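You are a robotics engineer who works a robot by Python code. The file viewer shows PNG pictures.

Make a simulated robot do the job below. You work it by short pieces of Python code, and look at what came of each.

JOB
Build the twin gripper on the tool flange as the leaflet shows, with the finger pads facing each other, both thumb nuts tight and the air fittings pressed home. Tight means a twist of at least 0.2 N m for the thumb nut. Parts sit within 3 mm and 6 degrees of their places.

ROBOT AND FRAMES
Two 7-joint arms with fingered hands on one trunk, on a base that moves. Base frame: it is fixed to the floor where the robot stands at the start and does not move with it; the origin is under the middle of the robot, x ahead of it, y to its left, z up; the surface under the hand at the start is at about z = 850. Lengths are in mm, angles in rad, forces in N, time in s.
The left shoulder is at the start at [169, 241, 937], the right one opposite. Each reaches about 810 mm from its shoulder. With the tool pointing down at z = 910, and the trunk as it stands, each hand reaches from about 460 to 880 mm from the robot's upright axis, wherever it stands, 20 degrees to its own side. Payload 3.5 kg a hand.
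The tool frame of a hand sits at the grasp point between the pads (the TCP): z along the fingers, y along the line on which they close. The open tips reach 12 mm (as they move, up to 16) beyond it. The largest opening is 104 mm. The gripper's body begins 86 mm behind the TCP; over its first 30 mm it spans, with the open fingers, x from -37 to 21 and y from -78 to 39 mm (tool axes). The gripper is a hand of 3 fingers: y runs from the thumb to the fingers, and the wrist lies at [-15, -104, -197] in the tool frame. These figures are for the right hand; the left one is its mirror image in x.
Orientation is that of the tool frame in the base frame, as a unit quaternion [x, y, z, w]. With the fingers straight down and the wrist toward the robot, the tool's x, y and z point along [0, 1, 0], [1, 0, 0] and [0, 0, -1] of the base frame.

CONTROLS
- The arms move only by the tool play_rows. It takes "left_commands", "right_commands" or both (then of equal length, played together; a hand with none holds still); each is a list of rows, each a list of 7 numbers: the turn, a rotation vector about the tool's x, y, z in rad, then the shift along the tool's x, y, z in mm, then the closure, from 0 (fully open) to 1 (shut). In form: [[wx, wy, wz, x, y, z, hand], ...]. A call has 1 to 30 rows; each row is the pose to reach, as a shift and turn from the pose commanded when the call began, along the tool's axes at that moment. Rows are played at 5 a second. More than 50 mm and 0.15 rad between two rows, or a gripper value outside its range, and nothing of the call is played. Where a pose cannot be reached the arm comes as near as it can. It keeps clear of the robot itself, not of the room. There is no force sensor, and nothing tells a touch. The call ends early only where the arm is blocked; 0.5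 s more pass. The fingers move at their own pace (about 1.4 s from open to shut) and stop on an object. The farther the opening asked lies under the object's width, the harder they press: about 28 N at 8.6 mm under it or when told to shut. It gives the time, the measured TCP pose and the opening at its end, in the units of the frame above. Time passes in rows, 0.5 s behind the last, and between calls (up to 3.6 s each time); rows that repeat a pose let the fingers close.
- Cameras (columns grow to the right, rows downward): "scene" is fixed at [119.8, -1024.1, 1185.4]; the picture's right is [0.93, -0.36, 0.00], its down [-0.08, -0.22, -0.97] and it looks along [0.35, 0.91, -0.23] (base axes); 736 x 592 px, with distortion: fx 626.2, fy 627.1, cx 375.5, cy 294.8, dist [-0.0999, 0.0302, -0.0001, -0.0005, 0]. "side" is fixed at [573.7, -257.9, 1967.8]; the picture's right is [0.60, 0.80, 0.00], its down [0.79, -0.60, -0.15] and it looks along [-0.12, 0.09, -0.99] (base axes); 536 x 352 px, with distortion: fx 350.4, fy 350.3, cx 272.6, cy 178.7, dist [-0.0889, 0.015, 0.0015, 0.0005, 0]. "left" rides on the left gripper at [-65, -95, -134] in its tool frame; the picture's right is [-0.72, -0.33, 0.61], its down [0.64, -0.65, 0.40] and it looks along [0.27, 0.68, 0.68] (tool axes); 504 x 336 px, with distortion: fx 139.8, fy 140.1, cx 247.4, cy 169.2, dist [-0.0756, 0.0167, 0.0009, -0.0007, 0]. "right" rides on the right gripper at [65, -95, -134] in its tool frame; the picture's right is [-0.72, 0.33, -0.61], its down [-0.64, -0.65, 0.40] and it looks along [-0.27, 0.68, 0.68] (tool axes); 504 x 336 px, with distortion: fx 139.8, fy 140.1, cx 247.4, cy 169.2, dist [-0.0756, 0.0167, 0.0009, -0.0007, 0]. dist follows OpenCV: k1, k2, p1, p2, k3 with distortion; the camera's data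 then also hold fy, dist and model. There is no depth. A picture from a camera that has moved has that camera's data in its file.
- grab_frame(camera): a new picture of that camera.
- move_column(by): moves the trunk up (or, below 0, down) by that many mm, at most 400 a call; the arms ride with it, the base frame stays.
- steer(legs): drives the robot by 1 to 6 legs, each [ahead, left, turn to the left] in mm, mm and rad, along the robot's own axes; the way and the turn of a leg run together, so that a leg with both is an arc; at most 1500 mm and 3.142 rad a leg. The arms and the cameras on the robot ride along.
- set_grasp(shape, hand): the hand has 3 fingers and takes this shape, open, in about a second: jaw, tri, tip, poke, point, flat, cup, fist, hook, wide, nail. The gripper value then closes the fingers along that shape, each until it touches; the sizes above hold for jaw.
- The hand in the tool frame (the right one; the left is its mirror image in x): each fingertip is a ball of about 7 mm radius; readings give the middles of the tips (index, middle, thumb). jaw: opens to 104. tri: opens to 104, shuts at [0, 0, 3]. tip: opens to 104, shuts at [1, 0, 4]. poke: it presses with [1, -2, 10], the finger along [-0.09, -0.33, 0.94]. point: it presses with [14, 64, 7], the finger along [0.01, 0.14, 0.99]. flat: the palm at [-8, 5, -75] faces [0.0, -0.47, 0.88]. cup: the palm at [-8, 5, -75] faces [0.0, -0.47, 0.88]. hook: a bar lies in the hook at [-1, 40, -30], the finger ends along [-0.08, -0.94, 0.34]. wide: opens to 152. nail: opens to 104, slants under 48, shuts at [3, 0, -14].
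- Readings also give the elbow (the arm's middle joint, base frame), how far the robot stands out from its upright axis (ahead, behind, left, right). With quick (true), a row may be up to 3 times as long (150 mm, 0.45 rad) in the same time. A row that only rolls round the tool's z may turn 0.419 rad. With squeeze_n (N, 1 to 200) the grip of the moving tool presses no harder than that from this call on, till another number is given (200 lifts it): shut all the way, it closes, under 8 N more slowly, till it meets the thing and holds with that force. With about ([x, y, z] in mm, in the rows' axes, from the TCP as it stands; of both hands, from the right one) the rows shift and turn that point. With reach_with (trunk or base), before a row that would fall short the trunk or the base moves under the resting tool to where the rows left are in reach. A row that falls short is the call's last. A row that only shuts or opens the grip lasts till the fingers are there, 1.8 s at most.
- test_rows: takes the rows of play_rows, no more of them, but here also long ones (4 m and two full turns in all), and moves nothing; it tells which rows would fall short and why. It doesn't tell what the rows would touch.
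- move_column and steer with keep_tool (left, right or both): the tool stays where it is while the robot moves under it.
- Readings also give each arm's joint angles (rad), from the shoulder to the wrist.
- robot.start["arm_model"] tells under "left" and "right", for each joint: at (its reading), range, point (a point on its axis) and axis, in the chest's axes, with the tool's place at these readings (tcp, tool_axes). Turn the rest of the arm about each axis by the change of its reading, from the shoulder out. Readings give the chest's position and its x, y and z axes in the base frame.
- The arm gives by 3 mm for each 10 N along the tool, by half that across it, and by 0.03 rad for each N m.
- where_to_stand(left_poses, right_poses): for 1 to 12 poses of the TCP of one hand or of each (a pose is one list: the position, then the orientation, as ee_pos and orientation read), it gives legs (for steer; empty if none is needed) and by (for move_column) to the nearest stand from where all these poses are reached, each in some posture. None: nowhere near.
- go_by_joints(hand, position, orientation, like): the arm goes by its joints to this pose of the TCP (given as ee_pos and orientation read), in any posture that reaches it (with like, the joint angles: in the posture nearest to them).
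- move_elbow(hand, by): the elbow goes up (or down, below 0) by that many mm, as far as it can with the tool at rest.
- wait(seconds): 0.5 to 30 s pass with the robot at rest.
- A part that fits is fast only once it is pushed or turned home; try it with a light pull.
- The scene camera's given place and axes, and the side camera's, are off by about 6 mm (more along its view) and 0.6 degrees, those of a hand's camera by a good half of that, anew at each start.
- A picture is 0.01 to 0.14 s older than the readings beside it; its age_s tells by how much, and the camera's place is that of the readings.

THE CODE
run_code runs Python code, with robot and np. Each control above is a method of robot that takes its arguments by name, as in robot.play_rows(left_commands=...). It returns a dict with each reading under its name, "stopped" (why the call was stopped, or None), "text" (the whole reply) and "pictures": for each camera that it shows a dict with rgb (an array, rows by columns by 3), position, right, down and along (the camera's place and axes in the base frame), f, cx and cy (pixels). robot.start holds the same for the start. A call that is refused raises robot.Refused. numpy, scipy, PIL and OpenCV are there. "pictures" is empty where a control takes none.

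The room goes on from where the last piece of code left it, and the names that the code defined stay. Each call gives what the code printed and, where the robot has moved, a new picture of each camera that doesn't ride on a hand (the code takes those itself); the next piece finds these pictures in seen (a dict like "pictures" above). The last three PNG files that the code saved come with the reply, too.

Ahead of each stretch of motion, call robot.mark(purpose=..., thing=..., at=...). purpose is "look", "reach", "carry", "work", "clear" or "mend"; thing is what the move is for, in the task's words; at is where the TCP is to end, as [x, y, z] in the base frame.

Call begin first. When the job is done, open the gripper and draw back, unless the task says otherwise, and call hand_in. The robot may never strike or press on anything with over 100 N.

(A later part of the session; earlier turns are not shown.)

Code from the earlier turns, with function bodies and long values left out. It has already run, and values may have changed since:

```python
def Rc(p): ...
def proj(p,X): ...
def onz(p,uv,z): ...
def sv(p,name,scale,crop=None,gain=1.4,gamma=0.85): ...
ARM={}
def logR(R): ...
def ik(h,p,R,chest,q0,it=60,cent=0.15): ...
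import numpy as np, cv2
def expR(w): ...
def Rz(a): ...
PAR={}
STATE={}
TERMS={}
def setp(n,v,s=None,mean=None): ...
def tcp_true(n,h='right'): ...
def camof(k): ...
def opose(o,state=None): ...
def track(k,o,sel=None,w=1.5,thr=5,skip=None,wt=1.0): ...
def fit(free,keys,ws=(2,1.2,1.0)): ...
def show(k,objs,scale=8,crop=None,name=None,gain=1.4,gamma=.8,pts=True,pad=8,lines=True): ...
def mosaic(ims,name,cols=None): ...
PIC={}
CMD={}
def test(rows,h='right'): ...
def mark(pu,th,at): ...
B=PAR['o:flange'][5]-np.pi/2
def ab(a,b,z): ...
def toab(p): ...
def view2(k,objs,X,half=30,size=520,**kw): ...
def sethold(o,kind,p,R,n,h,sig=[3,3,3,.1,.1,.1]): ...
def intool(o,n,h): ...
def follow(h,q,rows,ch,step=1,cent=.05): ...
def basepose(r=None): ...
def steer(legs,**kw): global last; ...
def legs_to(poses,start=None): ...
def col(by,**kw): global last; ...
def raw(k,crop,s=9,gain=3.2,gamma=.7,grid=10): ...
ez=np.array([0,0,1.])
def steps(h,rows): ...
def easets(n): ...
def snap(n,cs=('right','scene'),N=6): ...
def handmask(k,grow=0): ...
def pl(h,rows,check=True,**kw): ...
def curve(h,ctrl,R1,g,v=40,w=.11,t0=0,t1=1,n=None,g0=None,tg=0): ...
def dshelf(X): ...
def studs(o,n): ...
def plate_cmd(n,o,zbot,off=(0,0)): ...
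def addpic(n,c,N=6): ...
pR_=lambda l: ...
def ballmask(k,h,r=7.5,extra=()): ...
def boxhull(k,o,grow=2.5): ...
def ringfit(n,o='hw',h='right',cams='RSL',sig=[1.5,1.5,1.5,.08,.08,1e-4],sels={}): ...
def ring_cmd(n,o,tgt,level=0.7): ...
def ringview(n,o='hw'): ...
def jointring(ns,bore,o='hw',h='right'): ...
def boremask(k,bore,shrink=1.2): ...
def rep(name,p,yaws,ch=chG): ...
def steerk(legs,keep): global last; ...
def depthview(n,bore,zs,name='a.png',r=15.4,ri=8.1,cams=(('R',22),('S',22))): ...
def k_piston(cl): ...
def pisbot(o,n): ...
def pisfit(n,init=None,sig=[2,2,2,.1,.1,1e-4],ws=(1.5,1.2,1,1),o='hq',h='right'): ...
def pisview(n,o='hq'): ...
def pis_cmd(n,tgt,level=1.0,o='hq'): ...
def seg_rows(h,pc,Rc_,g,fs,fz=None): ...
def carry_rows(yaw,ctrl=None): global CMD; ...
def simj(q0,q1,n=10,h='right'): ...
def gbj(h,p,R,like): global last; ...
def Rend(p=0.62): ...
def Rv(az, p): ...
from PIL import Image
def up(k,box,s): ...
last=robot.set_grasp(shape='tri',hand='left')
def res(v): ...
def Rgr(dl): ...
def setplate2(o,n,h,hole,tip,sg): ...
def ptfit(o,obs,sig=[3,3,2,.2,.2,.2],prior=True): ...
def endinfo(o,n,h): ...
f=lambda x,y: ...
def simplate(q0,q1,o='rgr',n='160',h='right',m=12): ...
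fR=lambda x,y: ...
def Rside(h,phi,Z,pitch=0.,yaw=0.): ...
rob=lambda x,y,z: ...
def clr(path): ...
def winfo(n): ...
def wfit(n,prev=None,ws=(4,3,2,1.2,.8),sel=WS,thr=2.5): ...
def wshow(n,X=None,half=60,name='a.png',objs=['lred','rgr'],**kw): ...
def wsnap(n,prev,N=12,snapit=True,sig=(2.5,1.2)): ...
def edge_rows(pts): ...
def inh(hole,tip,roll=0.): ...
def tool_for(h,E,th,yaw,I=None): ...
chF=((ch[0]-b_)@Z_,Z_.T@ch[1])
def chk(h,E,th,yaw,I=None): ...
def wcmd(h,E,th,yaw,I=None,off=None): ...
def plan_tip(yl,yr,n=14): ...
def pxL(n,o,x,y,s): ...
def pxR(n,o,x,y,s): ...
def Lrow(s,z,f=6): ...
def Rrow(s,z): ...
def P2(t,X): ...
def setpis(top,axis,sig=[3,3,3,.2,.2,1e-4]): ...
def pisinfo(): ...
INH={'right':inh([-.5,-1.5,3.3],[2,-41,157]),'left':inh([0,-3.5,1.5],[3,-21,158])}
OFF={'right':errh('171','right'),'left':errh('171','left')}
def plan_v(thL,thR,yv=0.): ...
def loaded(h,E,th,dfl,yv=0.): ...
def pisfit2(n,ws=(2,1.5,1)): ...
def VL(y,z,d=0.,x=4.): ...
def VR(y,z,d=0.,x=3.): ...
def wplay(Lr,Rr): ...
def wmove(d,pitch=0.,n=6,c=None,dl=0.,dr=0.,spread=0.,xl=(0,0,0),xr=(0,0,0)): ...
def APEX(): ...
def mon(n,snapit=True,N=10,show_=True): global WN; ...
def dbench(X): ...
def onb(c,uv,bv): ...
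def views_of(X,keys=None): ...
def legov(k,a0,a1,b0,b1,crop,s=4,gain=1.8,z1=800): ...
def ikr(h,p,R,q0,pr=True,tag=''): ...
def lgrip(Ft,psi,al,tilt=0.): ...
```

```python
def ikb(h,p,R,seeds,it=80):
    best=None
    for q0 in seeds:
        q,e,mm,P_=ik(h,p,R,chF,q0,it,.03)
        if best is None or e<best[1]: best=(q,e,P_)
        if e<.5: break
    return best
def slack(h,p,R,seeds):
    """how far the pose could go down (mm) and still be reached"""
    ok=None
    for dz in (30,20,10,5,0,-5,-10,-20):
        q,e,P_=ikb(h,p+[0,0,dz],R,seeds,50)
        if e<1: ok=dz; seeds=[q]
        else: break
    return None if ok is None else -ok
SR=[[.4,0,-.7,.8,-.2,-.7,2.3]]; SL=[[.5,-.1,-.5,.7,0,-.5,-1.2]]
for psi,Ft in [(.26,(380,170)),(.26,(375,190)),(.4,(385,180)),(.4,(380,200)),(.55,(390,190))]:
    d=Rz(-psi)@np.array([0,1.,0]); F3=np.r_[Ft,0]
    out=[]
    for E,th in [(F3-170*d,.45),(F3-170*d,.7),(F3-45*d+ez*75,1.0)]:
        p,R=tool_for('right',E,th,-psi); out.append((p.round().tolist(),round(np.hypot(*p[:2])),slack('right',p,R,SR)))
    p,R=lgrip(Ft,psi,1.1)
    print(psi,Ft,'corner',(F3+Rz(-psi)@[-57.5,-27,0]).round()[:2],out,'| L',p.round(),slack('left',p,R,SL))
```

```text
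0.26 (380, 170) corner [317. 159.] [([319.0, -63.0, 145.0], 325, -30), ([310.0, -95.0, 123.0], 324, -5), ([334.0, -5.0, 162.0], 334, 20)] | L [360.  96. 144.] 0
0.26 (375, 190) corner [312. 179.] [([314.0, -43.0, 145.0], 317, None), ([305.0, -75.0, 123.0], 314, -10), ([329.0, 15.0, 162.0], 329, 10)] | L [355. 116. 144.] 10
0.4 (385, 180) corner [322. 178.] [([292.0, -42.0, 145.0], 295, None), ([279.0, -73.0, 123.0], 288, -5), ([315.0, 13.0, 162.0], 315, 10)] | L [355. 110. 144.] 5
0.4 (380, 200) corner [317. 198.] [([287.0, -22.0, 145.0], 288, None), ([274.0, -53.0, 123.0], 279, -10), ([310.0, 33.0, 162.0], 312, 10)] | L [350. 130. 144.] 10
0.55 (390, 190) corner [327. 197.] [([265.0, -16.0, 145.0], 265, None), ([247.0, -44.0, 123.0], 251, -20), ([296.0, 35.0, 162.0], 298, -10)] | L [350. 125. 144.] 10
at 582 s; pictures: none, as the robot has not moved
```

```python
def S_(a,b,psi): p=ab(a,b,0); return (p[0],p[1],B+psi)
def sab(r=None):
    b,Z=basepose(r); return np.r_[toab(b)[:2],np.arctan2(Z[1,0],Z[0,0])-B]
tt_=np.linspace(-np.pi/2,np.pi/2,25); CH_OUT=[(169+171*np.cos(t),205*np.sin(t),0) for t in tt_]+[(187+72*np.cos(t),s*239+72*np.sin(t),0) for s in (1,-1) for t in np.linspace(0,6.28,13)]
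def dbox(P,a0,a1,b0,b1): return np.hypot(max(a0-P[0],0,P[0]-a1),max(b0-P[1],0,P[1]-b1))
def lowclr(path,extra=(),obst=()):
    o=dict(chest=999,base_leg=999,wall=999,hand_leg=999,base_obj=999)
    for x,y,hd in path:
        c=toab(np.array([x,y,0.])); T=lambda X:toab(np.array([x,y,0])+Rz(hd)@np.array(X,float))
        o['chest']=min(o['chest'],min(min(dbox(T(X),341,930,-438,265),dbox(T(X),495,930,287,1200)) for X in CH_OUT))
        o['base_leg']=min(o['base_leg'],dbox(c,381,416,-411,-376)-240,dbox(c,381,416,200,238)-240); o['wall']=min(o['wall'],c[1]+1239-240,min(T(X)[1] for X in CH_OUT)+1239)
        for X,r in extra: o['hand_leg']=min(o['hand_leg'],dbox(T(X),381,930,-411,-376)-r,dbox(T(X),381,930,200,238)-r)
        for Q in obst: o['base_obj']=min(o['base_obj'],np.hypot(*(c[:2]-Q[:2]))-240)
    return {k:round(v) for k,v in o.items()}
def redcorners(o='fr'):
    p,R=opose(o); return [toab(p+R@[sx*85,sy*28,0]) for sx in (1,-1) for sy in (1,-1)]
print(sab(),np.round(redcorners()))
F0=S_(-25,-385,0)
L,path=legs_to([S_(110,-915,.55),S_(-70,-660,.05),F0]); print(np.round(L,2))
ex=[((318,150,0),45),((318,-140,0),45),((383,131,0),28),((383,-98,0),28),((318,-48,0),30)]
print(lowclr(path,ex,redcorners()))
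# push path in the robot frame at F0
def pushpath(c,ang,base,fs,e=30,th=.62,turn=None):
    u=np.array([np.cos(ang),np.sin(ang),0]); c=np.r_[c[:2],0]; piv=c+85*u; turn=turn if turn is not None else -np.pi/2-ang; out=[]
    for f in fs:
        Q=Rz(turn*f); uu=Q@u; nn=np.array([uu[1],-uu[0],0]); P=piv-(85+e)*uu+28*nn; dirn=np.arctan2(-nn[1],-nn[0])
        out.append((Rz(-base[2])@(P-np.r_[base[:2],0]),dirn-base[2]-np.pi/2))
    return out
q=SR[0]
for E,yw in pushpath(toab(opose('fr')[0]),PAR['o:fr'][5]-B,(-25,-385,0),np.linspace(0,1,6)):
    p,R=tool_for('right',E,.62,yw); q,e,P_=ikr('right',p,R,q,tag='%s %.2f'%(E.round(),yw)); print('   slack',slack('right',p,R,[q]))
```

```text
[ 349.7   -936.2      1.046] [[ 408. -593.    5.]
 [ 395. -648.    5.]
 [ 242. -554.    5.]
 [ 229. -608.    5.]]
[[-153.7   188.39   -0.5 ]
 [ -97.62  299.92   -0.5 ]
 [  51.87  273.82   -0.05]]
{'chest': 26, 'base_leg': 166, 'wall': 57, 'hand_leg': 21, 'base_obj': 49}
[ 308. -236.    0.] -0.23 right tcp [ 286. -328.  131.] [ 0.27  0.1   0.02  0.82 -0.26 -0.69  2.  ] err 0.0 wrist [ 281. -300.  353.] elb [ 148. -274.  598.] cam [ 361. -304.  289.]
   slack 20
[ 312. -205.    0.] -0.50 right tcp [ 267. -288.  131.] [ 0.24 -0.07  0.23  0.87 -0.41 -0.74  2.15] err 0.0 wrist [ 269. -259.  353.] elb [ 138. -229.  598.] cam [ 345. -284.  289.]
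   slack 20
[ 324. -176.    0.] -0.77 right tcp [ 259. -244.  131.] [ 0.25 -0.19  0.31  0.87 -0.5  -0.77  2.38] err 0.0 wrist [ 268. -217.  353.] elb [ 141. -195.  601.] cam [ 335. -261.  289.]
   slack 20
[ 343. -151.    0.] -1.04 right tcp [ 262. -199.  131.] [ 0.31 -0.3   0.44  0.81 -0.61 -0.78  2.62] err 0.0 wrist [ 279. -176.  353.] elb [ 159. -165.  605.] cam [ 332. -236.  289.]
   slack 20
[ 369. -132.    0.] -1.30 right tcp [ 278. -157.  131.] [ 0.44 -0.4   0.7   0.69 -0.8  -0.73  2.83] err 8.5 wrist [ 300. -143.  352.] elb [ 194. -142.  611.] cam [ 335. -212.  289.]
   slack 10
[ 398. -121.    0.] -1.57 right tcp [ 304. -121.  131.] [ 0.71 -0.4   1.41  0.49 -1.37 -0.58  3.  ] err 67.2 wrist [ 332. -145.  347.] elb [ 254. -150.  616.] cam [ 344. -188.  289.]
   slack None
at 582 s; pictures: none, as the robot has not moved
```

```python
for base in [(-20,-330,-.3),(-20,-290,-.25),(-20,-260,-.15),(-20,-300,-.1)]:
    q=SR[0]; o=[]
    for E,yw in pushpath(toab(opose('fr')[0]),PAR['o:fr'][5]-B,base,np.linspace(0,1,5)):
        p,R=tool_for('right',E,.62,yw); q,e,P_=ikr('right',p,R,q,False); o.append((p[:2].round().tolist(),round(q[1],2),round(q[6],2),round(e,1),slack('right',p,R,[q])))
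    print(base,o,lowclr([S_(*base)],ex,redcorners()))
```

```text
(-20, -330, -0.3) [([382.0, -283.0], np.float64(0.12), np.float64(1.99), np.float64(0.0), 10), ([345.0, -241.0], np.float64(-0.05), np.float64(2.21), np.float64(0.0), 10), ([324.0, -189.0], np.float64(-0.2), np.float64(2.5), np.float64(0.0), 10), ([322.0, -133.0], np.float64(-0.32), np.float64(2.89), np.float64(0.0), 0), ([337.0, -80.0], np.float64(-0.31), np.float64(3.0), np.float64(136.3), None)] {'chest': 25, 'base_leg': 164, 'wall': 555, 'hand_leg': 30, 'base_obj': 105}
(-20, -290, -0.25) [([377.0, -340.0], np.float64(0.2), np.float64(1.91), np.float64(0.0), 5), ([343.0, -296.0], np.float64(0.03), np.float64(2.1), np.float64(0.0), 10), ([325.0, -244.0], np.float64(-0.14), np.float64(2.36), np.float64(0.0), 20), ([325.0, -188.0], np.float64(-0.29), np.float64(2.66), np.float64(0.0), 10), ([343.0, -136.0], np.float64(-0.29), np.float64(3.0), np.float64(58.1), None)] {'chest': 24, 'base_leg': 170, 'wall': 601, 'hand_leg': 60, 'base_obj': 132}
(-20, -260, -0.15) [([346.0, -406.0], np.float64(0.3), np.float64(1.82), np.float64(0.0), 0), ([316.0, -359.0], np.float64(0.12), np.float64(2.01), np.float64(0.0), 10), ([303.0, -305.0], np.float64(-0.09), np.float64(2.22), np.float64(0.0), 20), ([309.0, -249.0], np.float64(-0.24), np.float64(2.49), np.float64(0.0), 20), ([332.0, -199.0], np.float64(-0.35), np.float64(2.76), np.float64(0.0), None)] {'chest': 22, 'base_leg': 177, 'wall': 644, 'hand_leg': 9, 'base_obj': 154}
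(-20, -300, -0.1) [([321.0, -383.0], np.float64(0.25), np.float64(1.88), np.float64(0.0), 10), ([294.0, -334.0], np.float64(0.03), np.float64(2.04), np.float64(0.0), 20), ([283.0, -280.0], np.float64(-0.14), np.float64(2.3), np.float64(0.0), 20), ([292.0, -225.0], np.float64(-0.29), np.float64(2.57), np.float64(0.0), 20), ([318.0, -175.0], np.float64(-0.4), np.float64(2.83), np.float64(0.8), None)] {'chest': 22, 'base_leg': 168, 'wall': 611, 'hand_leg': 11, 'base_obj': 125}
at 582 s; pictures: none, as the robot has not moved
```

```python
mark('mend','red cover',rob(318,-140,282))
col(-330)
snap('181',('right','left','side'),N=3)
r=STATE['181']['r']; b,Z=basepose(r); print(((np.array(r['chest position'])-b)@Z).round())
im=sv(PIC['181D'],None,5,(0,110,240,352),1.5,.8).copy(); c=camof('181D')
def dr(X,col_,closed=False):
    uv=proj(c,np.array(X)); cv2.polylines(im,[(((uv-(0,110)+.5)*5-.5)*16).round().astype(np.int32)],closed,col_,1,cv2.LINE_AA,4)
for z,cc in ((853,(255,255,0)),(915,(255,0,255))): dr([b+Z@np.array([x,y,z]) for x,y,_ in CH_OUT[:25]],cc)
Image.fromarray(im).save('a.png')
```

```text
dz -326.19999999999993 [0.0, 754.0]
t=587.1 stop=None pos=[ 461.7 -847.7  281.8] yaw=-0.745 tilt=[-0.257  0.227] gap=0.0 tips=[[7.6, 2.0, 3.8], [-8.9, 1.3, 3.8], [0.1, -3.5, 0.9]]
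  q=[0.201, 0.234, -0.74, 1.658, -0.232, -1.506, 2.384] elbow=[438.8, -1098.9, 607.6] chest=[256.8, -866.0, 909.6] base=[142.5, -989.2, 0.834]
  read-cmd=[1.2 0.1 1.2] rot=[ 0.002  0.005 -0.003]
t=587.1 stop=None pos=[ 245.6 -654.1  284.1] yaw=2.415 tilt=[ 0.351 -0.319] gap=0.0 tips=[[-5.3, -7.3, -1.2], [9.6, -10.2, -5.4], [-15.4, 17.6, -7.9]]
  q=[0.101, 0.274, -0.59, 1.74, -0.122, -1.368, 2.255] elbow=[-15.3, -713.0, 617.7] chest=[256.8, -866.0, 909.6] base=[142.5, -989.2, 0.834]
  read-cmd=[ 0.3 -0.8 -1. ] rot=[0.004 0.006 0.009]
[404.0, 240.0, 376.0, 361.0]
[168.  -2. 910.]
at 587 s; pictures: scene, side, a.png
```

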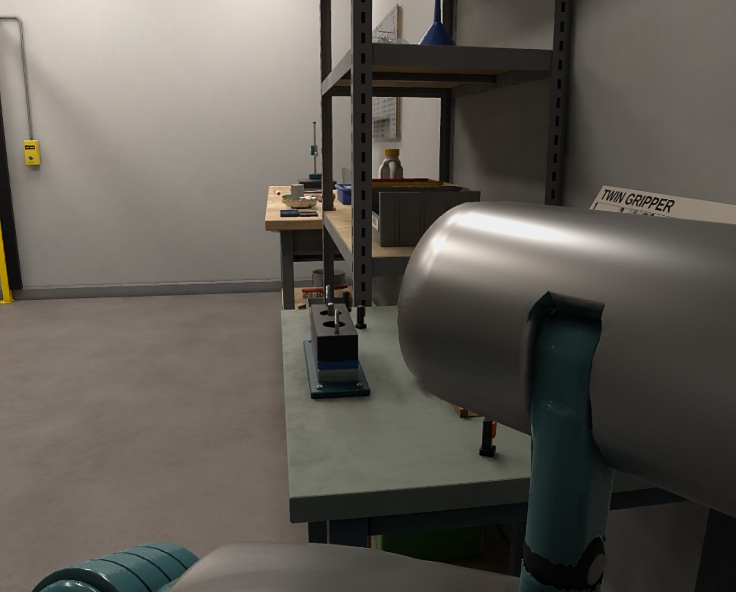

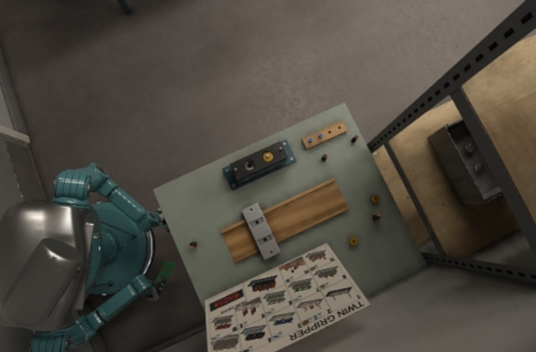

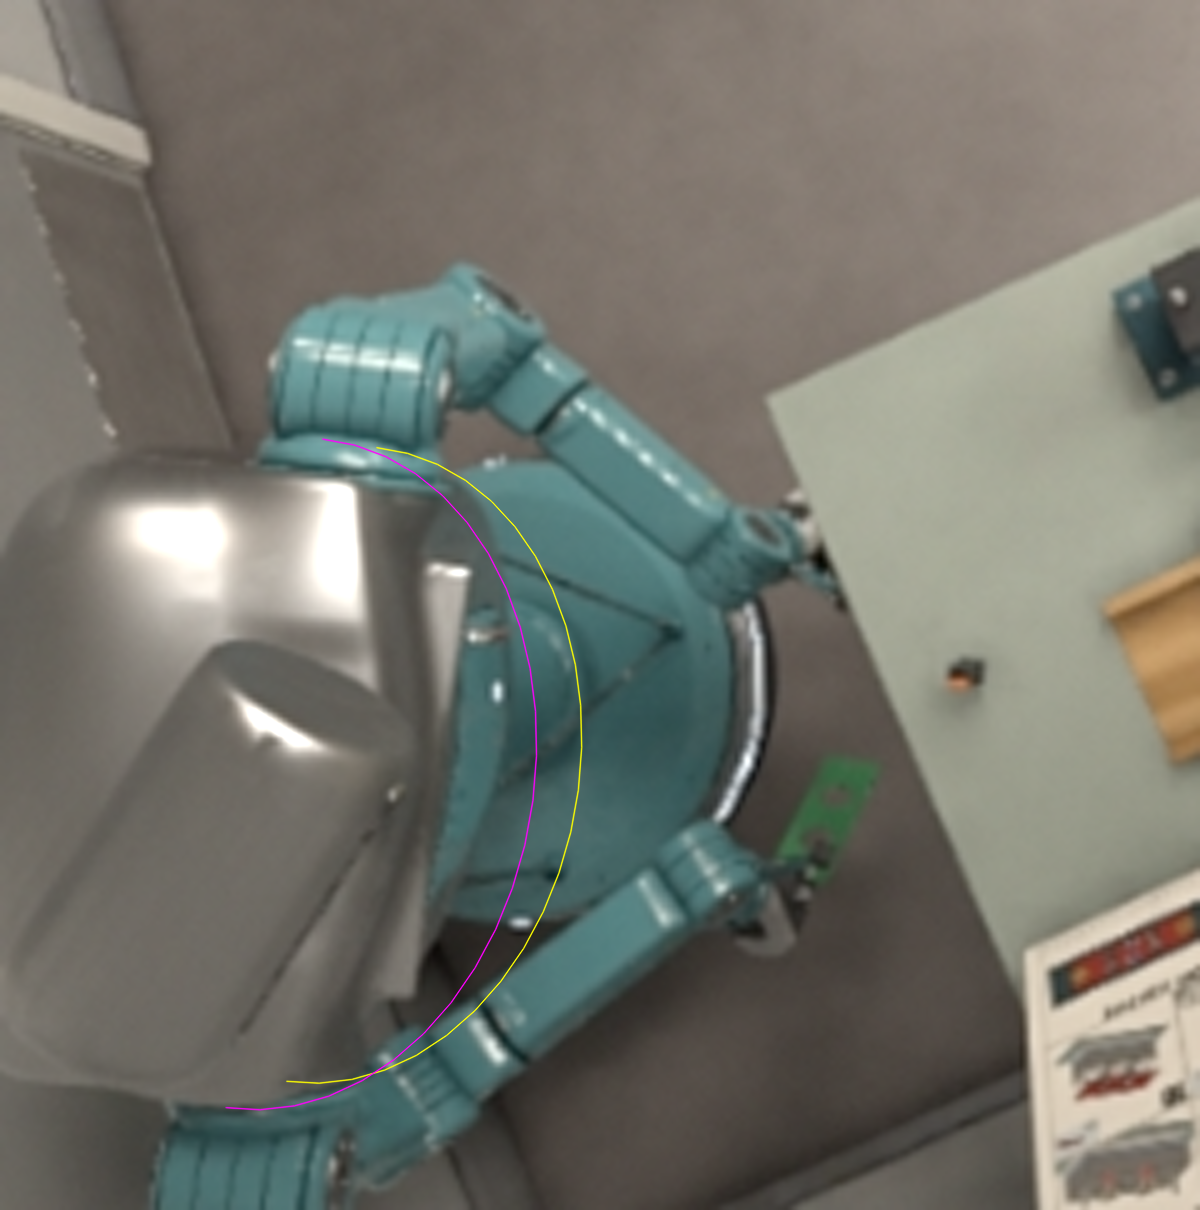

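```python
CH_OUT=[(297,y,0) for y in np.linspace(-100,100,9)]+[(x,s*y,0) for s in (1,-1) for x,y in ((288,130),(275,160),(250,185))]+[(187+65*np.cos(t),s*245+65*np.sin(t),0) for s in (1,-1) for t in np.linspace(0,6.28,13)]
F0b=(-15,-325,-.15); F0=S_(*F0b)
L,path=legs_to([S_(110,-915,.55),S_(-70,-660,.05),F0]); print(np.round(L,2),lowclr(path,ex,redcorners()))
# left hand: spin about the vertical so the thumb points left
def spin(h,p1,R1,ang,g,n):
    p0,R0=CMD[h]; dw=logR(R1@(Rz(ang)@R0).T); return [(p0+(p1-p0)*f,expR(dw*f)@Rz(ang*f)@R0,g) for f in easets(n)]
pg,Rg=lgrip((380,170),.26,1.08); print(pg,Rg.round(2))
b,Z=basepose(); 
Lr=spin('left',rob(300,190,270),Z@Rg,-3.4,.6,27); print(steps('left',Lr),test(Lr,'left'))
rr=[((p-b)@Z,Z.T@R,g) for p,R,g in Lr]
fo=follow('left',np.array(last['left_joint angles']),rr,chF); print(np.round([f[0] for f in fo[::4]+fo[-1:]],2),np.round([f[1] for f in fo],1))
```

```text
[[-153.7   188.39   -0.5 ]
 [ -97.62  299.92   -0.5 ]
 [  38.25  337.89   -0.2 ]] {'chest': 47, 'base_leg': 159, 'wall': 57, 'hand_leg': 13, 'base_obj': 52}
[359.664  93.556 142.773] [[ 0.97 -0.23  0.12]
 [-0.26 -0.85  0.46]
 [ 0.   -0.47 -0.88]]
(np.float64(1.7692257355377705), np.float64(0.1308749363881188)) True
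[[ 0.05  0.2  -0.48  1.76 -0.17 -1.34  2.07]
 [ 0.07  0.27 -0.51  1.76 -0.14 -1.26  1.59]
 [ 0.16  0.41 -0.66  1.75 -0.04 -1.19  1.23]
 [ 0.29  0.53 -0.85  1.74  0.08 -1.1   0.87]
 [ 0.42  0.61 -1.03  1.72  0.19 -1.03  0.46]
 [ 0.53  0.64 -1.17  1.71  0.3  -0.98  0.  ]
 [ 0.59  0.66 -1.27  1.7   0.39 -0.97 -0.49]
 [ 0.59  0.66 -1.28  1.7   0.41 -0.98 -0.69]] [0. 0. 0. 0. 0. 0. 0. 0. 0. 0. 0. 0. 0. 0. 0. 0. 0. 0. 0. 0. 0. 0. 0. 0. 0. 0. 0.]
at 587 s; pictures: scene, side
```

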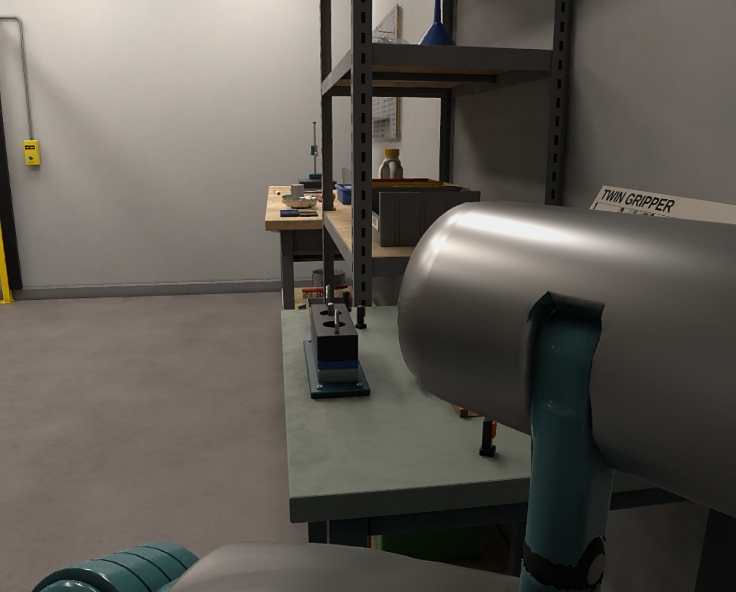

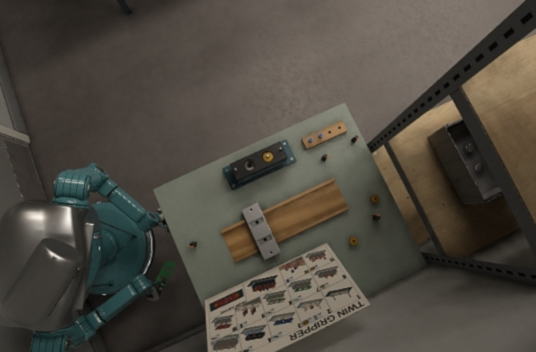

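```python
E0,yw0=pushpath(toab(opose('fr')[0]),PAR['o:fr'][5]-B,F0b,[0])[0]
Eh=E0-22*(Rz(yw0)@[0,1,0])+[0,0,45]
pr,Rr=wcmd('right',Eh,.62,yw0); print(Eh,yw0,(pr-b)@Z)
ph,Rh=tool_for('right',Eh,.62,yw0)
ex2=[((300,190,0),50),(ph,50),(ph+Rh@[65,-95,-134],28),(Eh,30)]
print(lowclr(path,ex2,redcorners()))
Rrows=curve('right',[pr],Rr,1.,n=27)
mark('mend','red cover',pr)
wplay(Lr,Rrows)
mark('mend','red cover',np.array([F0[0],F0[1],0])+Rz(F0[2])@ph)
steer(L)
snap('182',('right','left'),N=3); print(sab())
mosaic([sv(PIC['182L'],None,1.9,None,1.6,.8),sv(PIC['182R'],None,1.9,None,1.6,.8)],'b.png')
```

```text
[ 336.751 -270.165   45.   ] -0.0846547497748582 [ 328.835 -363.717  176.773]
{'chest': 47, 'base_leg': 159, 'wall': 57, 'hand_leg': 85, 'base_obj': 52}
t 592.9 L [[-8.4, 28.3, 3.1], [9.1, 27.7, 4.7], [0.1, -29.0, 3.4]] R [[7.6, 2.0, 3.8], [-10.1, 1.7, 4.9], [0.1, -3.5, 0.9]] [[0.7, -1.5, -0.5], [-0.4, -0.2, -0.1]]
t=598.5 stop=None pos=[  96.  -770.5  176.1] yaw=-2.028 tilt=[0.147 0.339] gap=0.0 tips=[[9.1, 1.0, 4.3], [-9.5, 2.3, 3.3], [0.1, -5.5, 0.9]]
  q=[0.29, 0.487, -0.518, 1.103, 0.143, -0.86, 2.157] elbow=[-67.0, -716.8, 627.8] chest=[77.5, -374.7, 906.7] base=[-83.6, -314.0, -0.366]
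  read-cmd=[-0.4  0.3 -0.1] rot=[ 0.002  0.001 -0.002]
t=598.5 stop=None pos=[ 266.5 -243.7  269.4] yaw=-2.191 tilt=[0.274 0.391] gap=40.6 tips=[[-8.4, 28.3, 3.1], [9.1, 27.7, 4.7], [0.1, -29.0, 3.4]]
  q=[0.918, 0.667, -1.74, 1.695, 0.44, -0.874, -0.358] elbow=[331.4, -38.4, 660.5] chest=[77.5, -374.7, 906.7] base=[-83.6, -314.0, -0.366]
  read-cmd=[-1.2 -1.2 -0.5] rot=[ 0.008 -0.004  0.004]
[419.0, 240.0, 473.0, 441.0]
[ -14.9   -324.6     -0.151]
at 599 s; pictures: scene, side, b.png
```

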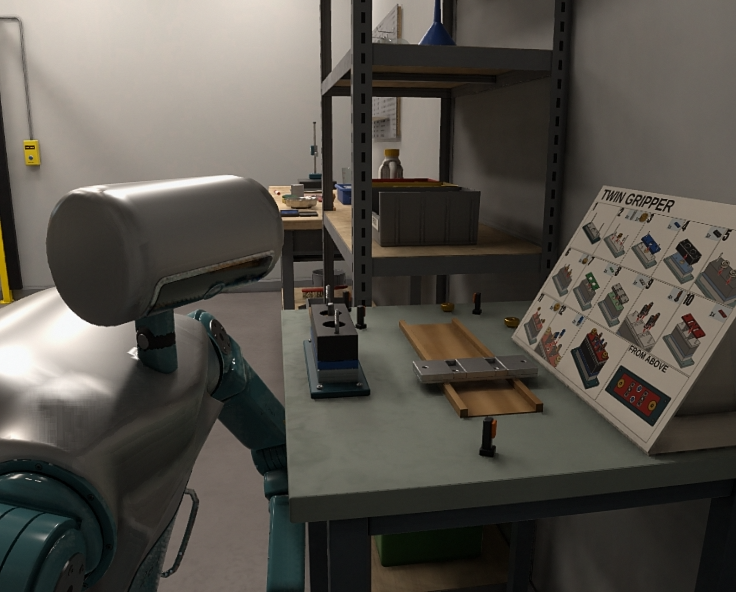

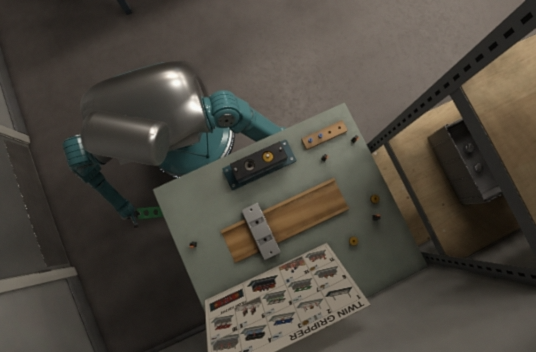

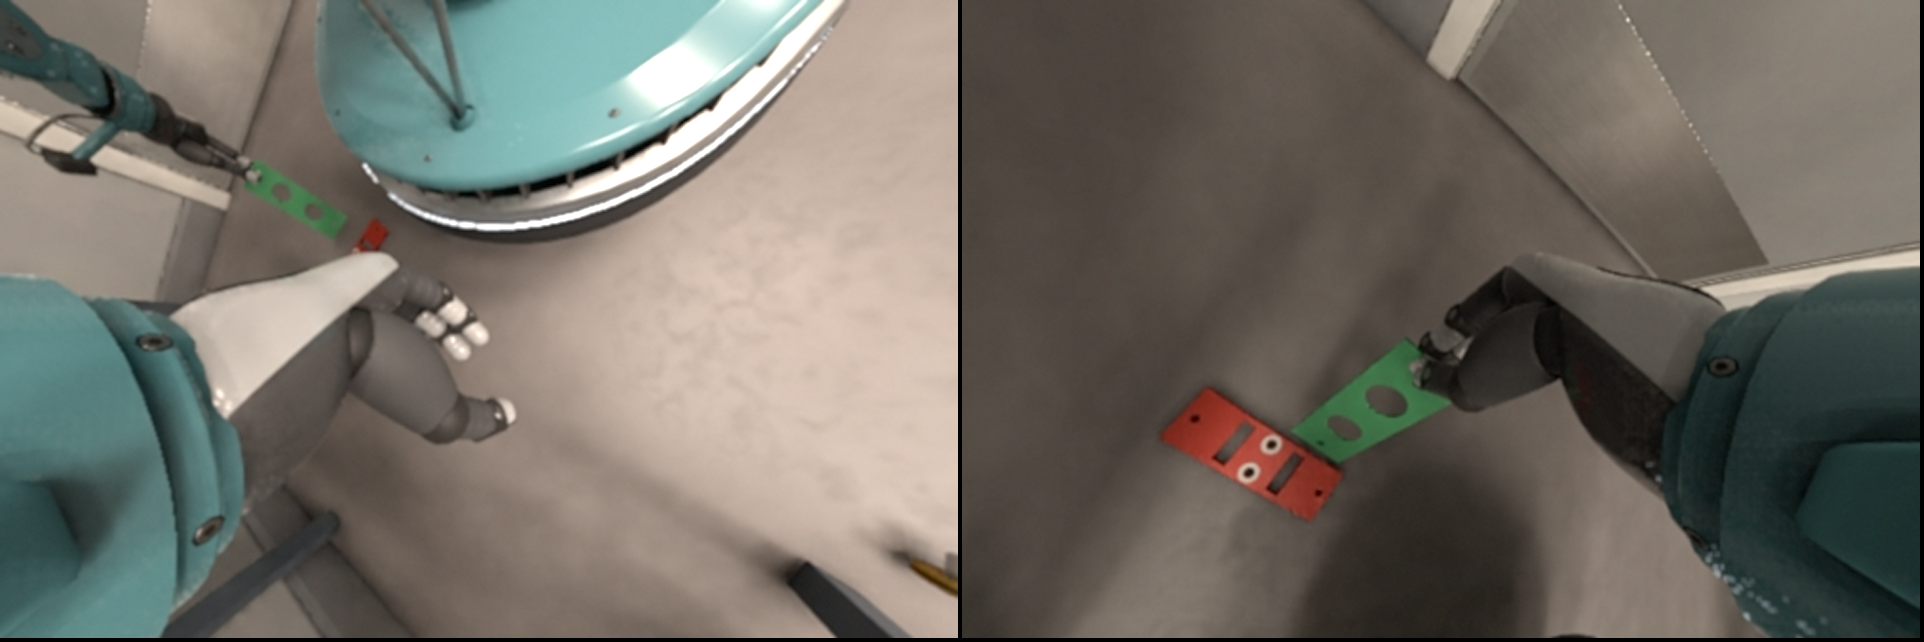

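```python
def clearT(o):
    for k in [k for k in TERMS if k[1]==o]: del TERMS[k]
def fitg(n,cams='R',ws=(2.5,1.2,.8),sig=[3,3,1.,.15,.15,.15]):
    clearT('rgr'); setp('o:rgr',PAR['o:rgr'],sig); keys=[]
    for c in cams: handmask(n+c); track(n+c,'rgr',w=ws[0],sel='t\\+y|t-y|t\\+x|c',thr=3); keys.append((n+c,'rgr'))
    fit(['o:rgr'],keys,ws=ws); endinfo('rgr',n,'right')
    b,Z=basepose(STATE[n]['r']); p,R=opose('rgr',n); E=np.array([toab(p+R@[85,s*28,0]) for s in (1,-1)]); print('gasket edge ab',E.round(1).tolist(),'th %.3f'%np.arccos(-R[2,0]))
def fitr(n,cams='R',ws=(4,2.5,1.2,.8),sig=[10,10,.01,1e-4,1e-4,.2],sel='t|s|po'):
    clearT('fr'); setp('o:fr',PAR['o:fr'],sig); keys=[]
    for c in cams: handmask(n+c); track(n+c,'fr',w=ws[0],sel=sel,thr=3); keys.append((n+c,'fr'))
    fit(['o:fr'],keys,ws=ws); p,R=opose('fr'); print('red ab',toab(p).round(1),'ang %.3f'%(PAR['o:fr'][5]-B),'tilt',PAR['o:fr'][3:5].round(3))
PAR['o:rgr'][:]=PAR['o:rgr']; 
pl_,Rl=INH['right']; tp,tR=tcp_true('182','right'); sethold('rgr','green',tp+tR@pl_,tR@Rl,'182','right')
fitg('182',ws=(4,2.5,1.2,.8)); fitr('182',sig=[10,10,3,1e-4,1e-4,.2])
mosaic([view2('182R',['fr','rgr'],opose('rgr','182')[0]+[0,30,-70],half=(85,60),size=1100),raw('182L',(440,270,504,330),s=10,gain=1.6)],'a.png')
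```

```text
rgr hole [-2.  -2.2  2.1] tip [  1.6 -42.8 154.8] roll 0.048
gasket edge ab [[252.2, -628.9, 49.9], [306.0, -644.6, 48.4]] th 0.638
red ab [ 317.9 -600.3    5.3] ang -0.238 tilt [0. 0.]
at 599 s; pictures: a.png
```

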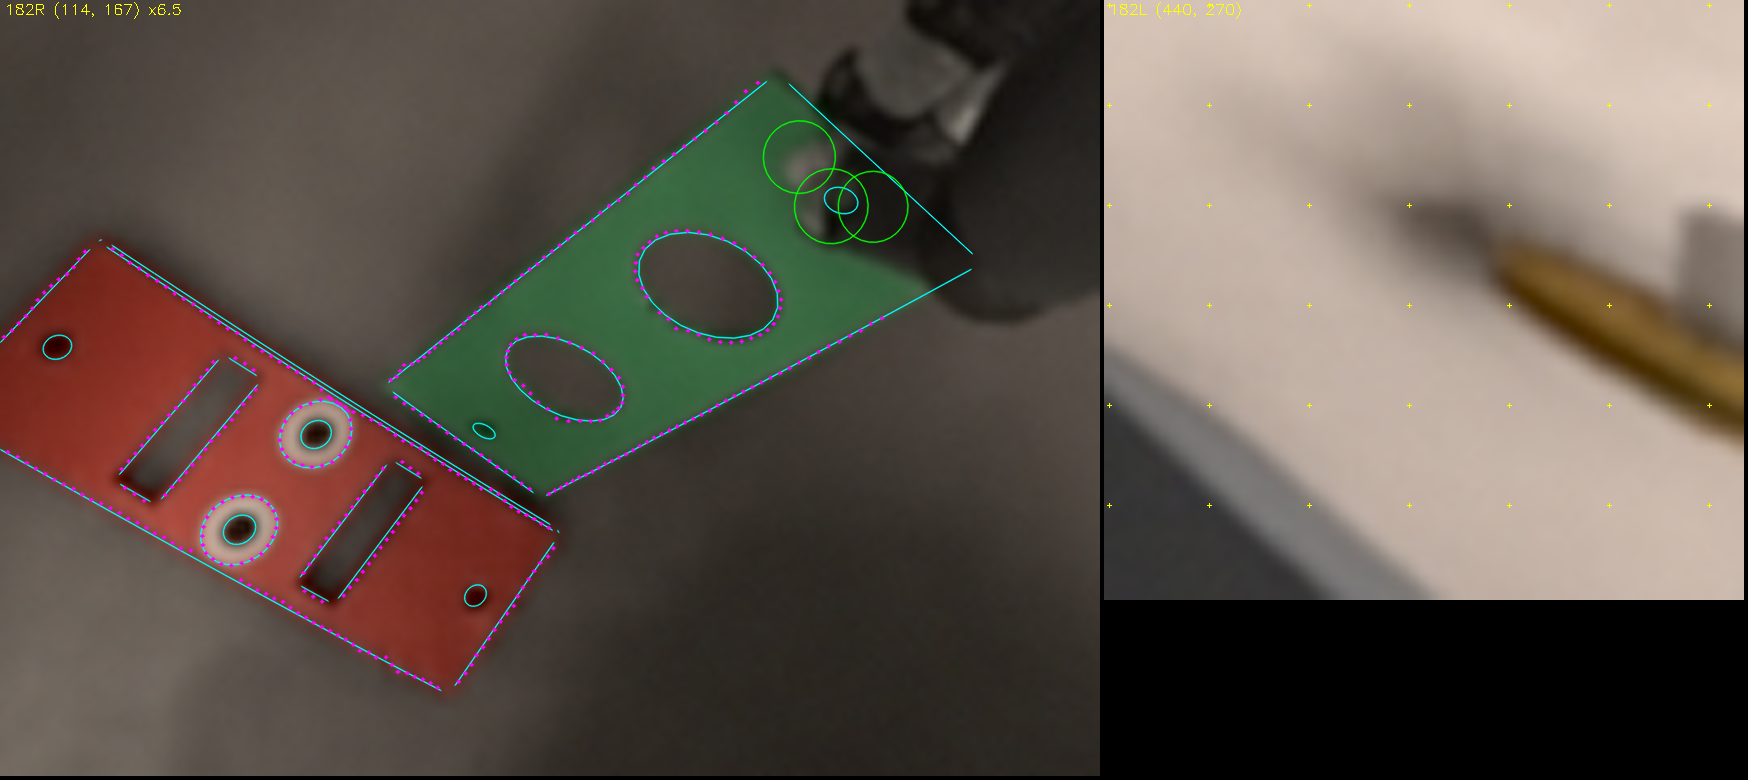

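```python
INH['right']=intool('rgr','182','right'); OFF['right']=tcp_true('182','right')[0]-CMD['right'][0]; print(OFF)
def gcmd(a,b_,z,th,dirn,I=None):
    """command that puts the middle of the gasket's top end edge at ab(a,b,z), pointing to ab-angle dirn"""
    p,R=tool_for('right',[a,b_,z],th,dirn-np.pi/2,I); return Rz(B)@p+ab(0,0,0)-OFF['right'],Rz(B)@R
c=np.r_[toab(opose('fr')[0])[:2],0]; ang=PAR['o:fr'][5]-B; u=np.array([np.cos(ang),np.sin(ang),0]); piv=c+105*u
def arc(t,back=4.4,z=-2):
    uu=Rz(t)@u; nn=np.array([uu[1],-uu[0],0]); P=piv-(105+22)*uu+(28+back)*nn; return (*gcmd(P[0],P[1],z,.63,np.arctan2(-nn[1],-nn[0])),1.)
for turn in (-1.3,-1.25,-1.2,-1.15):
    rows=[arc(0,18,32),arc(0,18,14),arc(0,17,3),arc(0,14,-2),arc(0,8)]+[arc(turn*f) for f in np.r_[0,easets(19)]]+[arc(turn,14,3),arc(turn,24,22)]
    ok=test(rows); print(turn,ok,steps('right',rows))
    if ok: break
uu=Rz(turn)@u; print('lead',piv-190*uu,'trail',piv-20*uu)
```

```text
{'right': array([-0.661,  1.757,  1.028]), 'left': array([-0.456, -5.392, -1.121])}
TEST: right hand would fall short: row 22, 23, 24, 25, 26, 27 (row 22: the arm would meet the robot's body; short by 4.0 mm and 0.017 rad; another posture of the arm reaches the last pose; with reach_with the robot looks for a place from which the rows are in reach)
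-1.3 False (np.float64(21.470910553583902), np.float64(0.072222222222223))
TEST: right hand would fall short: row 23, 24, 25, 26, 27 (row 23: the arm would meet the robot's body; short by 9.0 mm and 0.052 rad; another posture of the arm reaches the last pose; with reach_with the robot looks for a place from which the rows are in reach)
-1.25 False (np.float64(21.470910553583888), np.float64(0.06944444444444368))
TEST: right hand would fall short: row 24, 25, 26, 27 (row 24: the arm would meet the robot's body; short by 12.0 mm and 0.07 rad; another posture of the arm reaches the last pose; with reach_with the robot looks for a place from which the rows are in reach)
-1.2 False (np.float64(21.4709105535839), np.float64(0.06666666666666456))
TEST: right hand would fall short: row 24, 25, 26, 27 (row 24: the arm would meet the robot's body; short by 4.0 mm and 0.017 rad; another posture of the arm reaches the last pose; with reach_with the robot looks for a place from which the rows are in reach)
-1.15 False (np.float64(21.470910553583924), np.float64(0.0638888888888861))
lead [ 385.371 -438.208    0.   ] trail [ 416.306 -605.369    0.   ]
at 599 s; pictures: scene, side
```

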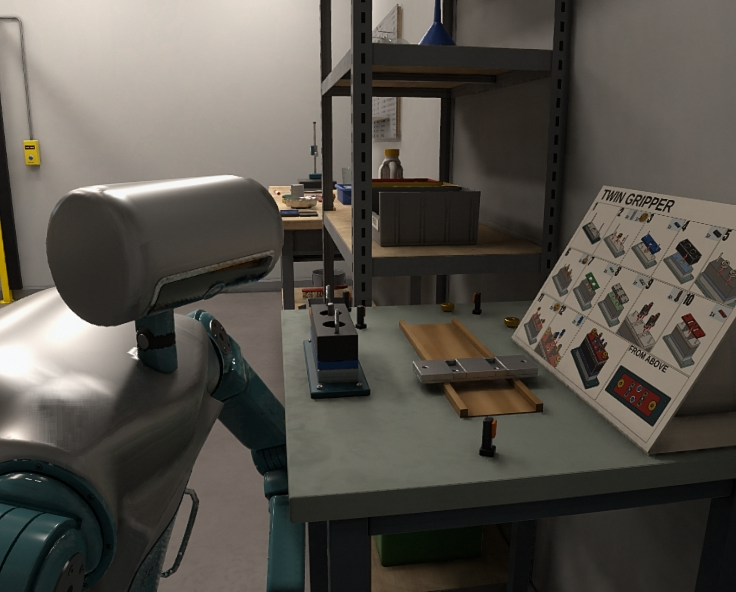

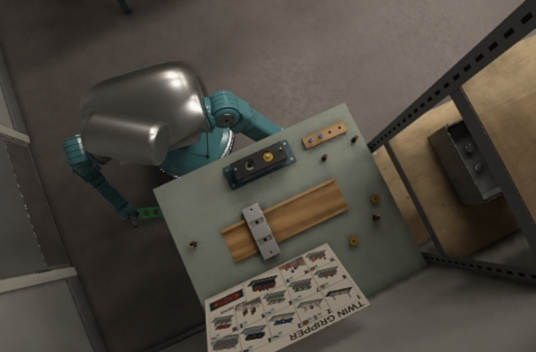

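```python
piv=c+80*u
def arc(t,back=4.4,z=-2):
    uu=Rz(t)@u; nn=np.array([uu[1],-uu[0],0]); P=piv-(80+18)*uu+(28+back)*nn; return (*gcmd(P[0],P[1],z,.63,np.arctan2(-nn[1],-nn[0])),1.)
for turn in (-1.2,-1.16,-1.12,-1.08,-1.04):
    fs=np.r_[0,easets(19)]; ex_=24*np.clip((fs-.6)/.4,0,1)
    rows=[arc(0,18,32),arc(0,18,14),arc(0,17,3),arc(0,14,-2),arc(0,8)]+[arc(turn*f,4.4-e_) for f,e_ in zip(fs,ex_)]+[arc(turn,-14,3),arc(turn+.03,-8,22)]
    ok=test(rows); print(turn,ok,steps('right',rows))
    if ok: break
uu=Rz(turn)@u; nn=np.array([uu[1],-uu[0],0]); print('lead',piv-165*uu-24*nn,'centre',piv-80*uu-24*nn,'trail',piv+5*uu-24*nn)
```

```text
TEST: right hand would fall short: row 26, 27 (row 26: the arm would meet the robot's body; short by 7.0 mm and 0.0 rad; another posture of the arm reaches the last pose; with reach_with the robot looks for a place from which the rows are in reach)
-1.2 False (np.float64(21.242358704413363), np.float64(0.06666666666666456))
TEST: right hand would fall short: row 26, 27 (row 26: the arm would meet the robot's body; short by 4.0 mm and 0.0 rad; another posture of the arm reaches the last pose; with reach_with the robot looks for a place from which the rows are in reach)
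-1.16 False (np.float64(21.24235870441337), np.float64(0.064444444444446))
-1.12 True (np.float64(21.242358704413387), np.float64(0.062222222222222415))
lead [ 384.229 -452.801    0.   ] centre [ 402.196 -535.881    0.   ] trail [ 420.163 -618.96     0.   ]
at 599 s; pictures: scene, side
```

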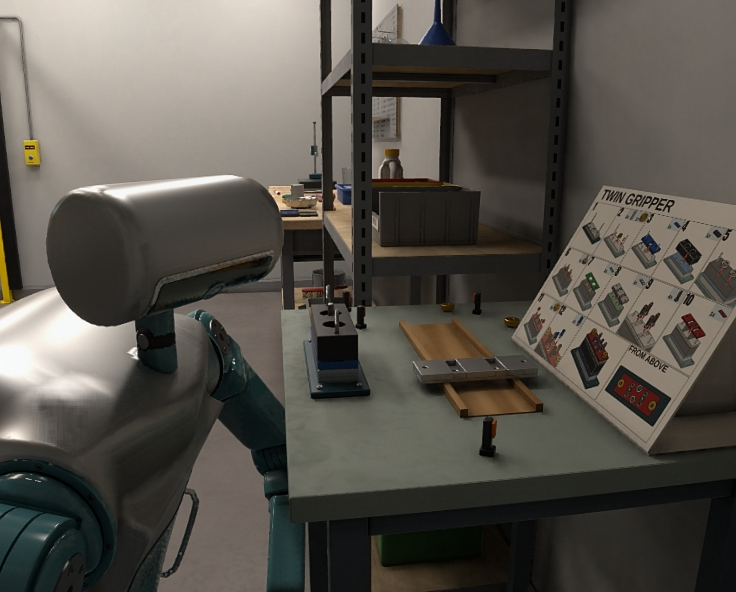

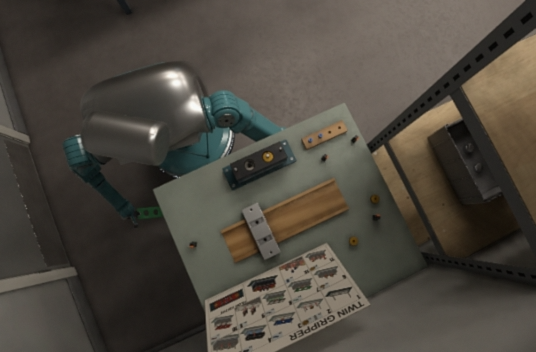

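```python
for turn in (-1.28,-1.24,-1.2,-1.16):
    fs=np.r_[0,easets(19)]; ex_=20*np.clip((fs-.6)/.4,0,1)
    rows=[arc(0,18,32),arc(0,18,14),arc(0,17,3),arc(0,14,-2),arc(0,8)]+[arc(turn*f,4.4-e_) for f,e_ in zip(fs,ex_)]
    pe,Re,_=rows[-1]; rows+=[(pe+ab(-2,-3,9)-ab(0,0,0),Re,1.),(pe+ab(-2,-20,28)-ab(0,0,0),Rz(.06)@Re,1.)]
    ok=test(rows); print(turn,ok,steps('right',rows))
    if ok: break
assert ok
uu=Rz(turn)@u; nn=np.array([uu[1],-uu[0],0]); cen=piv-80*uu-20*nn; print('lead',cen-85*uu,'centre',cen,'trail',cen+85*uu)
mark('mend','red cover',rows[-1][0]); pl('right',rows,check=False)
snap('183',('right','left'),N=3)
PAR['o:fr'][:]=np.r_[ab(cen[0],cen[1],5.3),0,0,B+ang+turn]
mosaic([sv(PIC['183L'],None,1.9,None,1.6,.8),show('183R',['fr'],1.9,(0,0,504,336),gain=1.8,pts=False)],'b.png')
```

```text
TEST: right hand would fall short: row 24, 25, 26, 27 (row 24: the arm would meet the robot's body; short by 10.0 mm and 0.07 rad; another posture of the arm reaches the last pose; with reach_with the robot looks for a place from which the rows are in reach)
-1.28 False (np.float64(25.495097567963928), np.float64(0.07111111111111221))
TEST: right hand would fall short: row 24, 25, 26, 27 (row 24: the arm would meet the robot's body; short by 4.0 mm and 0.017 rad; another posture of the arm reaches the last pose; with reach_with the robot looks for a place from which the rows are in reach)
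-1.24 False (np.float64(25.495097567963928), np.float64(0.06888888888888785))
TEST: right hand would fall short: row 26, 27 (row 26: the arm would meet the robot's body; short by 9.0 mm and 0.017 rad; another posture of the arm reaches the last pose; with reach_with the robot looks for a place from which the rows are in reach)
-1.2 False (np.float64(25.495097567963928), np.float64(0.06666666666666456))
TEST: right hand would fall short: row 26, 27 (row 26: the arm would meet the robot's body; short by 7.0 mm and 0.0 rad; another posture of the arm reaches the last pose; with reach_with the robot looks for a place from which the rows are in reach)
-1.16 False (np.float64(25.495097567963928), np.float64(0.064444444444446))
Traceback (most recent call last):
  File "code416", line 7, in <module>
    assert ok
           ^^
AssertionError
at 599 s; pictures: scene, side
```

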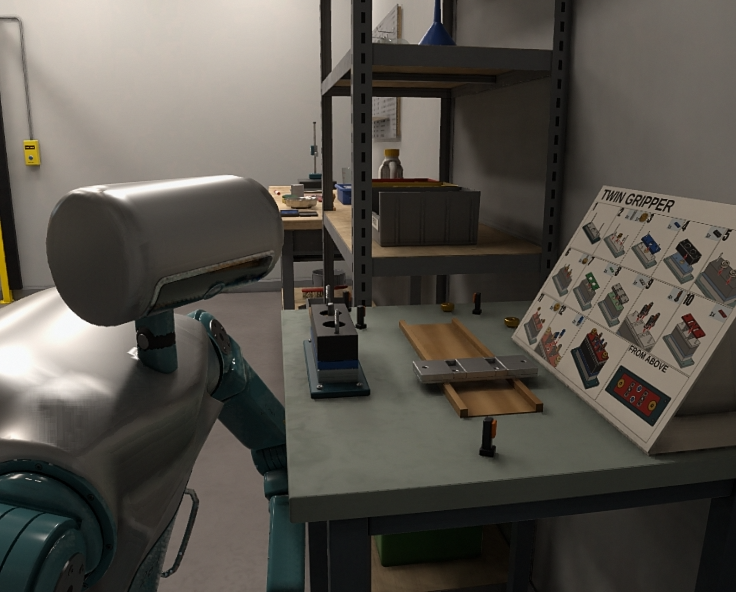

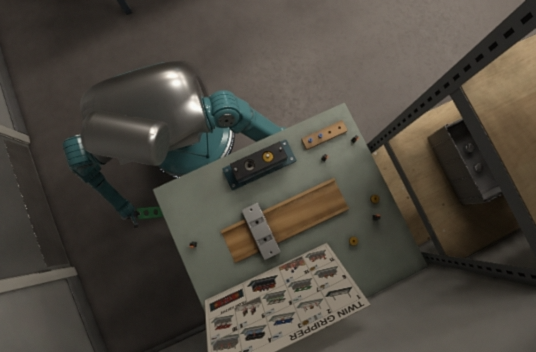

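```python
for turn in (-1.21,-1.19,-1.16,-1.12):
    fs=np.r_[0,easets(19)]; ex_=21*np.clip((fs-.6)/.4,0,1)
    rows=[arc(0,18,32),arc(0,18,14),arc(0,17,3),arc(0,14,-2),arc(0,8)]+[arc(turn*f,4.4-e_) for f,e_ in zip(fs,ex_)]
    uu=Rz(turn)@u; nn=np.array([uu[1],-uu[0],0]); cen=piv-80*uu-21*nn; P=cen-18*uu+32.4*nn; d0=np.arctan2(-nn[1],-nn[0])
    for bk,rt,z,dy in ((8,6,-2,.08),(12,25,4,.2),(10,50,22,.33)):
        Q=P+bk*nn+rt*uu; rows.append((*gcmd(Q[0],Q[1],z,.63,d0+dy),1.))
    ok=test(rows); print(turn,ok,steps('right',rows))
    if ok: break
assert ok
print('lead',cen-85*uu,'centre',cen,'trail',cen+85*uu)
mark('mend','red cover',rows[-1][0]); pl('right',rows,check=False)
snap('183',('right','left'),N=3)
PAR['o:fr'][:]=np.r_[ab(cen[0],cen[1],5.3),0,0,B+ang+turn]
mosaic([sv(PIC['183L'],None,1.9,None,1.6,.8),show('183R',['fr'],1.9,(0,0,504,336),gain=1.8,pts=False)],'b.png')
```

```text
TEST: right hand would fall short: row 25 (row 25: the arm would meet the robot's body; short by 4.0 mm and 0.017 rad; another posture of the arm reaches the last pose; with reach_with the robot looks for a place from which the rows are in reach)
-1.21 False (np.float64(41.457277487137546), np.float64(0.12999999999999962))
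-1.19 True (np.float64(41.45727748713773), np.float64(0.12999999999999964))
lead [ 392.922 -452.837    0.   ] centre [ 405.034 -536.97     0.   ] trail [ 417.147 -621.103    0.   ]
t=605.3 stop=None pos=[ 145.3 -667.6  149.8] yaw=-2.838 tilt=[0.344 0.106] gap=0.0 tips=[[7.5, 0.6, 3.7], [-9.9, 1.3, 2.3], [-0.1, -5.4, 1.7]]
  q=[0.372, -0.03, -0.023, 0.874, -0.237, -0.99, 2.649] elbow=[7.3, -595.7, 594.7] chest=[77.9, -374.3, 906.3] base=[-83.4, -313.6, -0.366]
  read-cmd=[-0.2  0.4 -0.1] rot=[ 0.005  0.003 -0.004]
  TEXT: right joints allow a turn about the tool's z of: [1.047, -1.396]
at 605 s; pictures: scene, side, b.png
```

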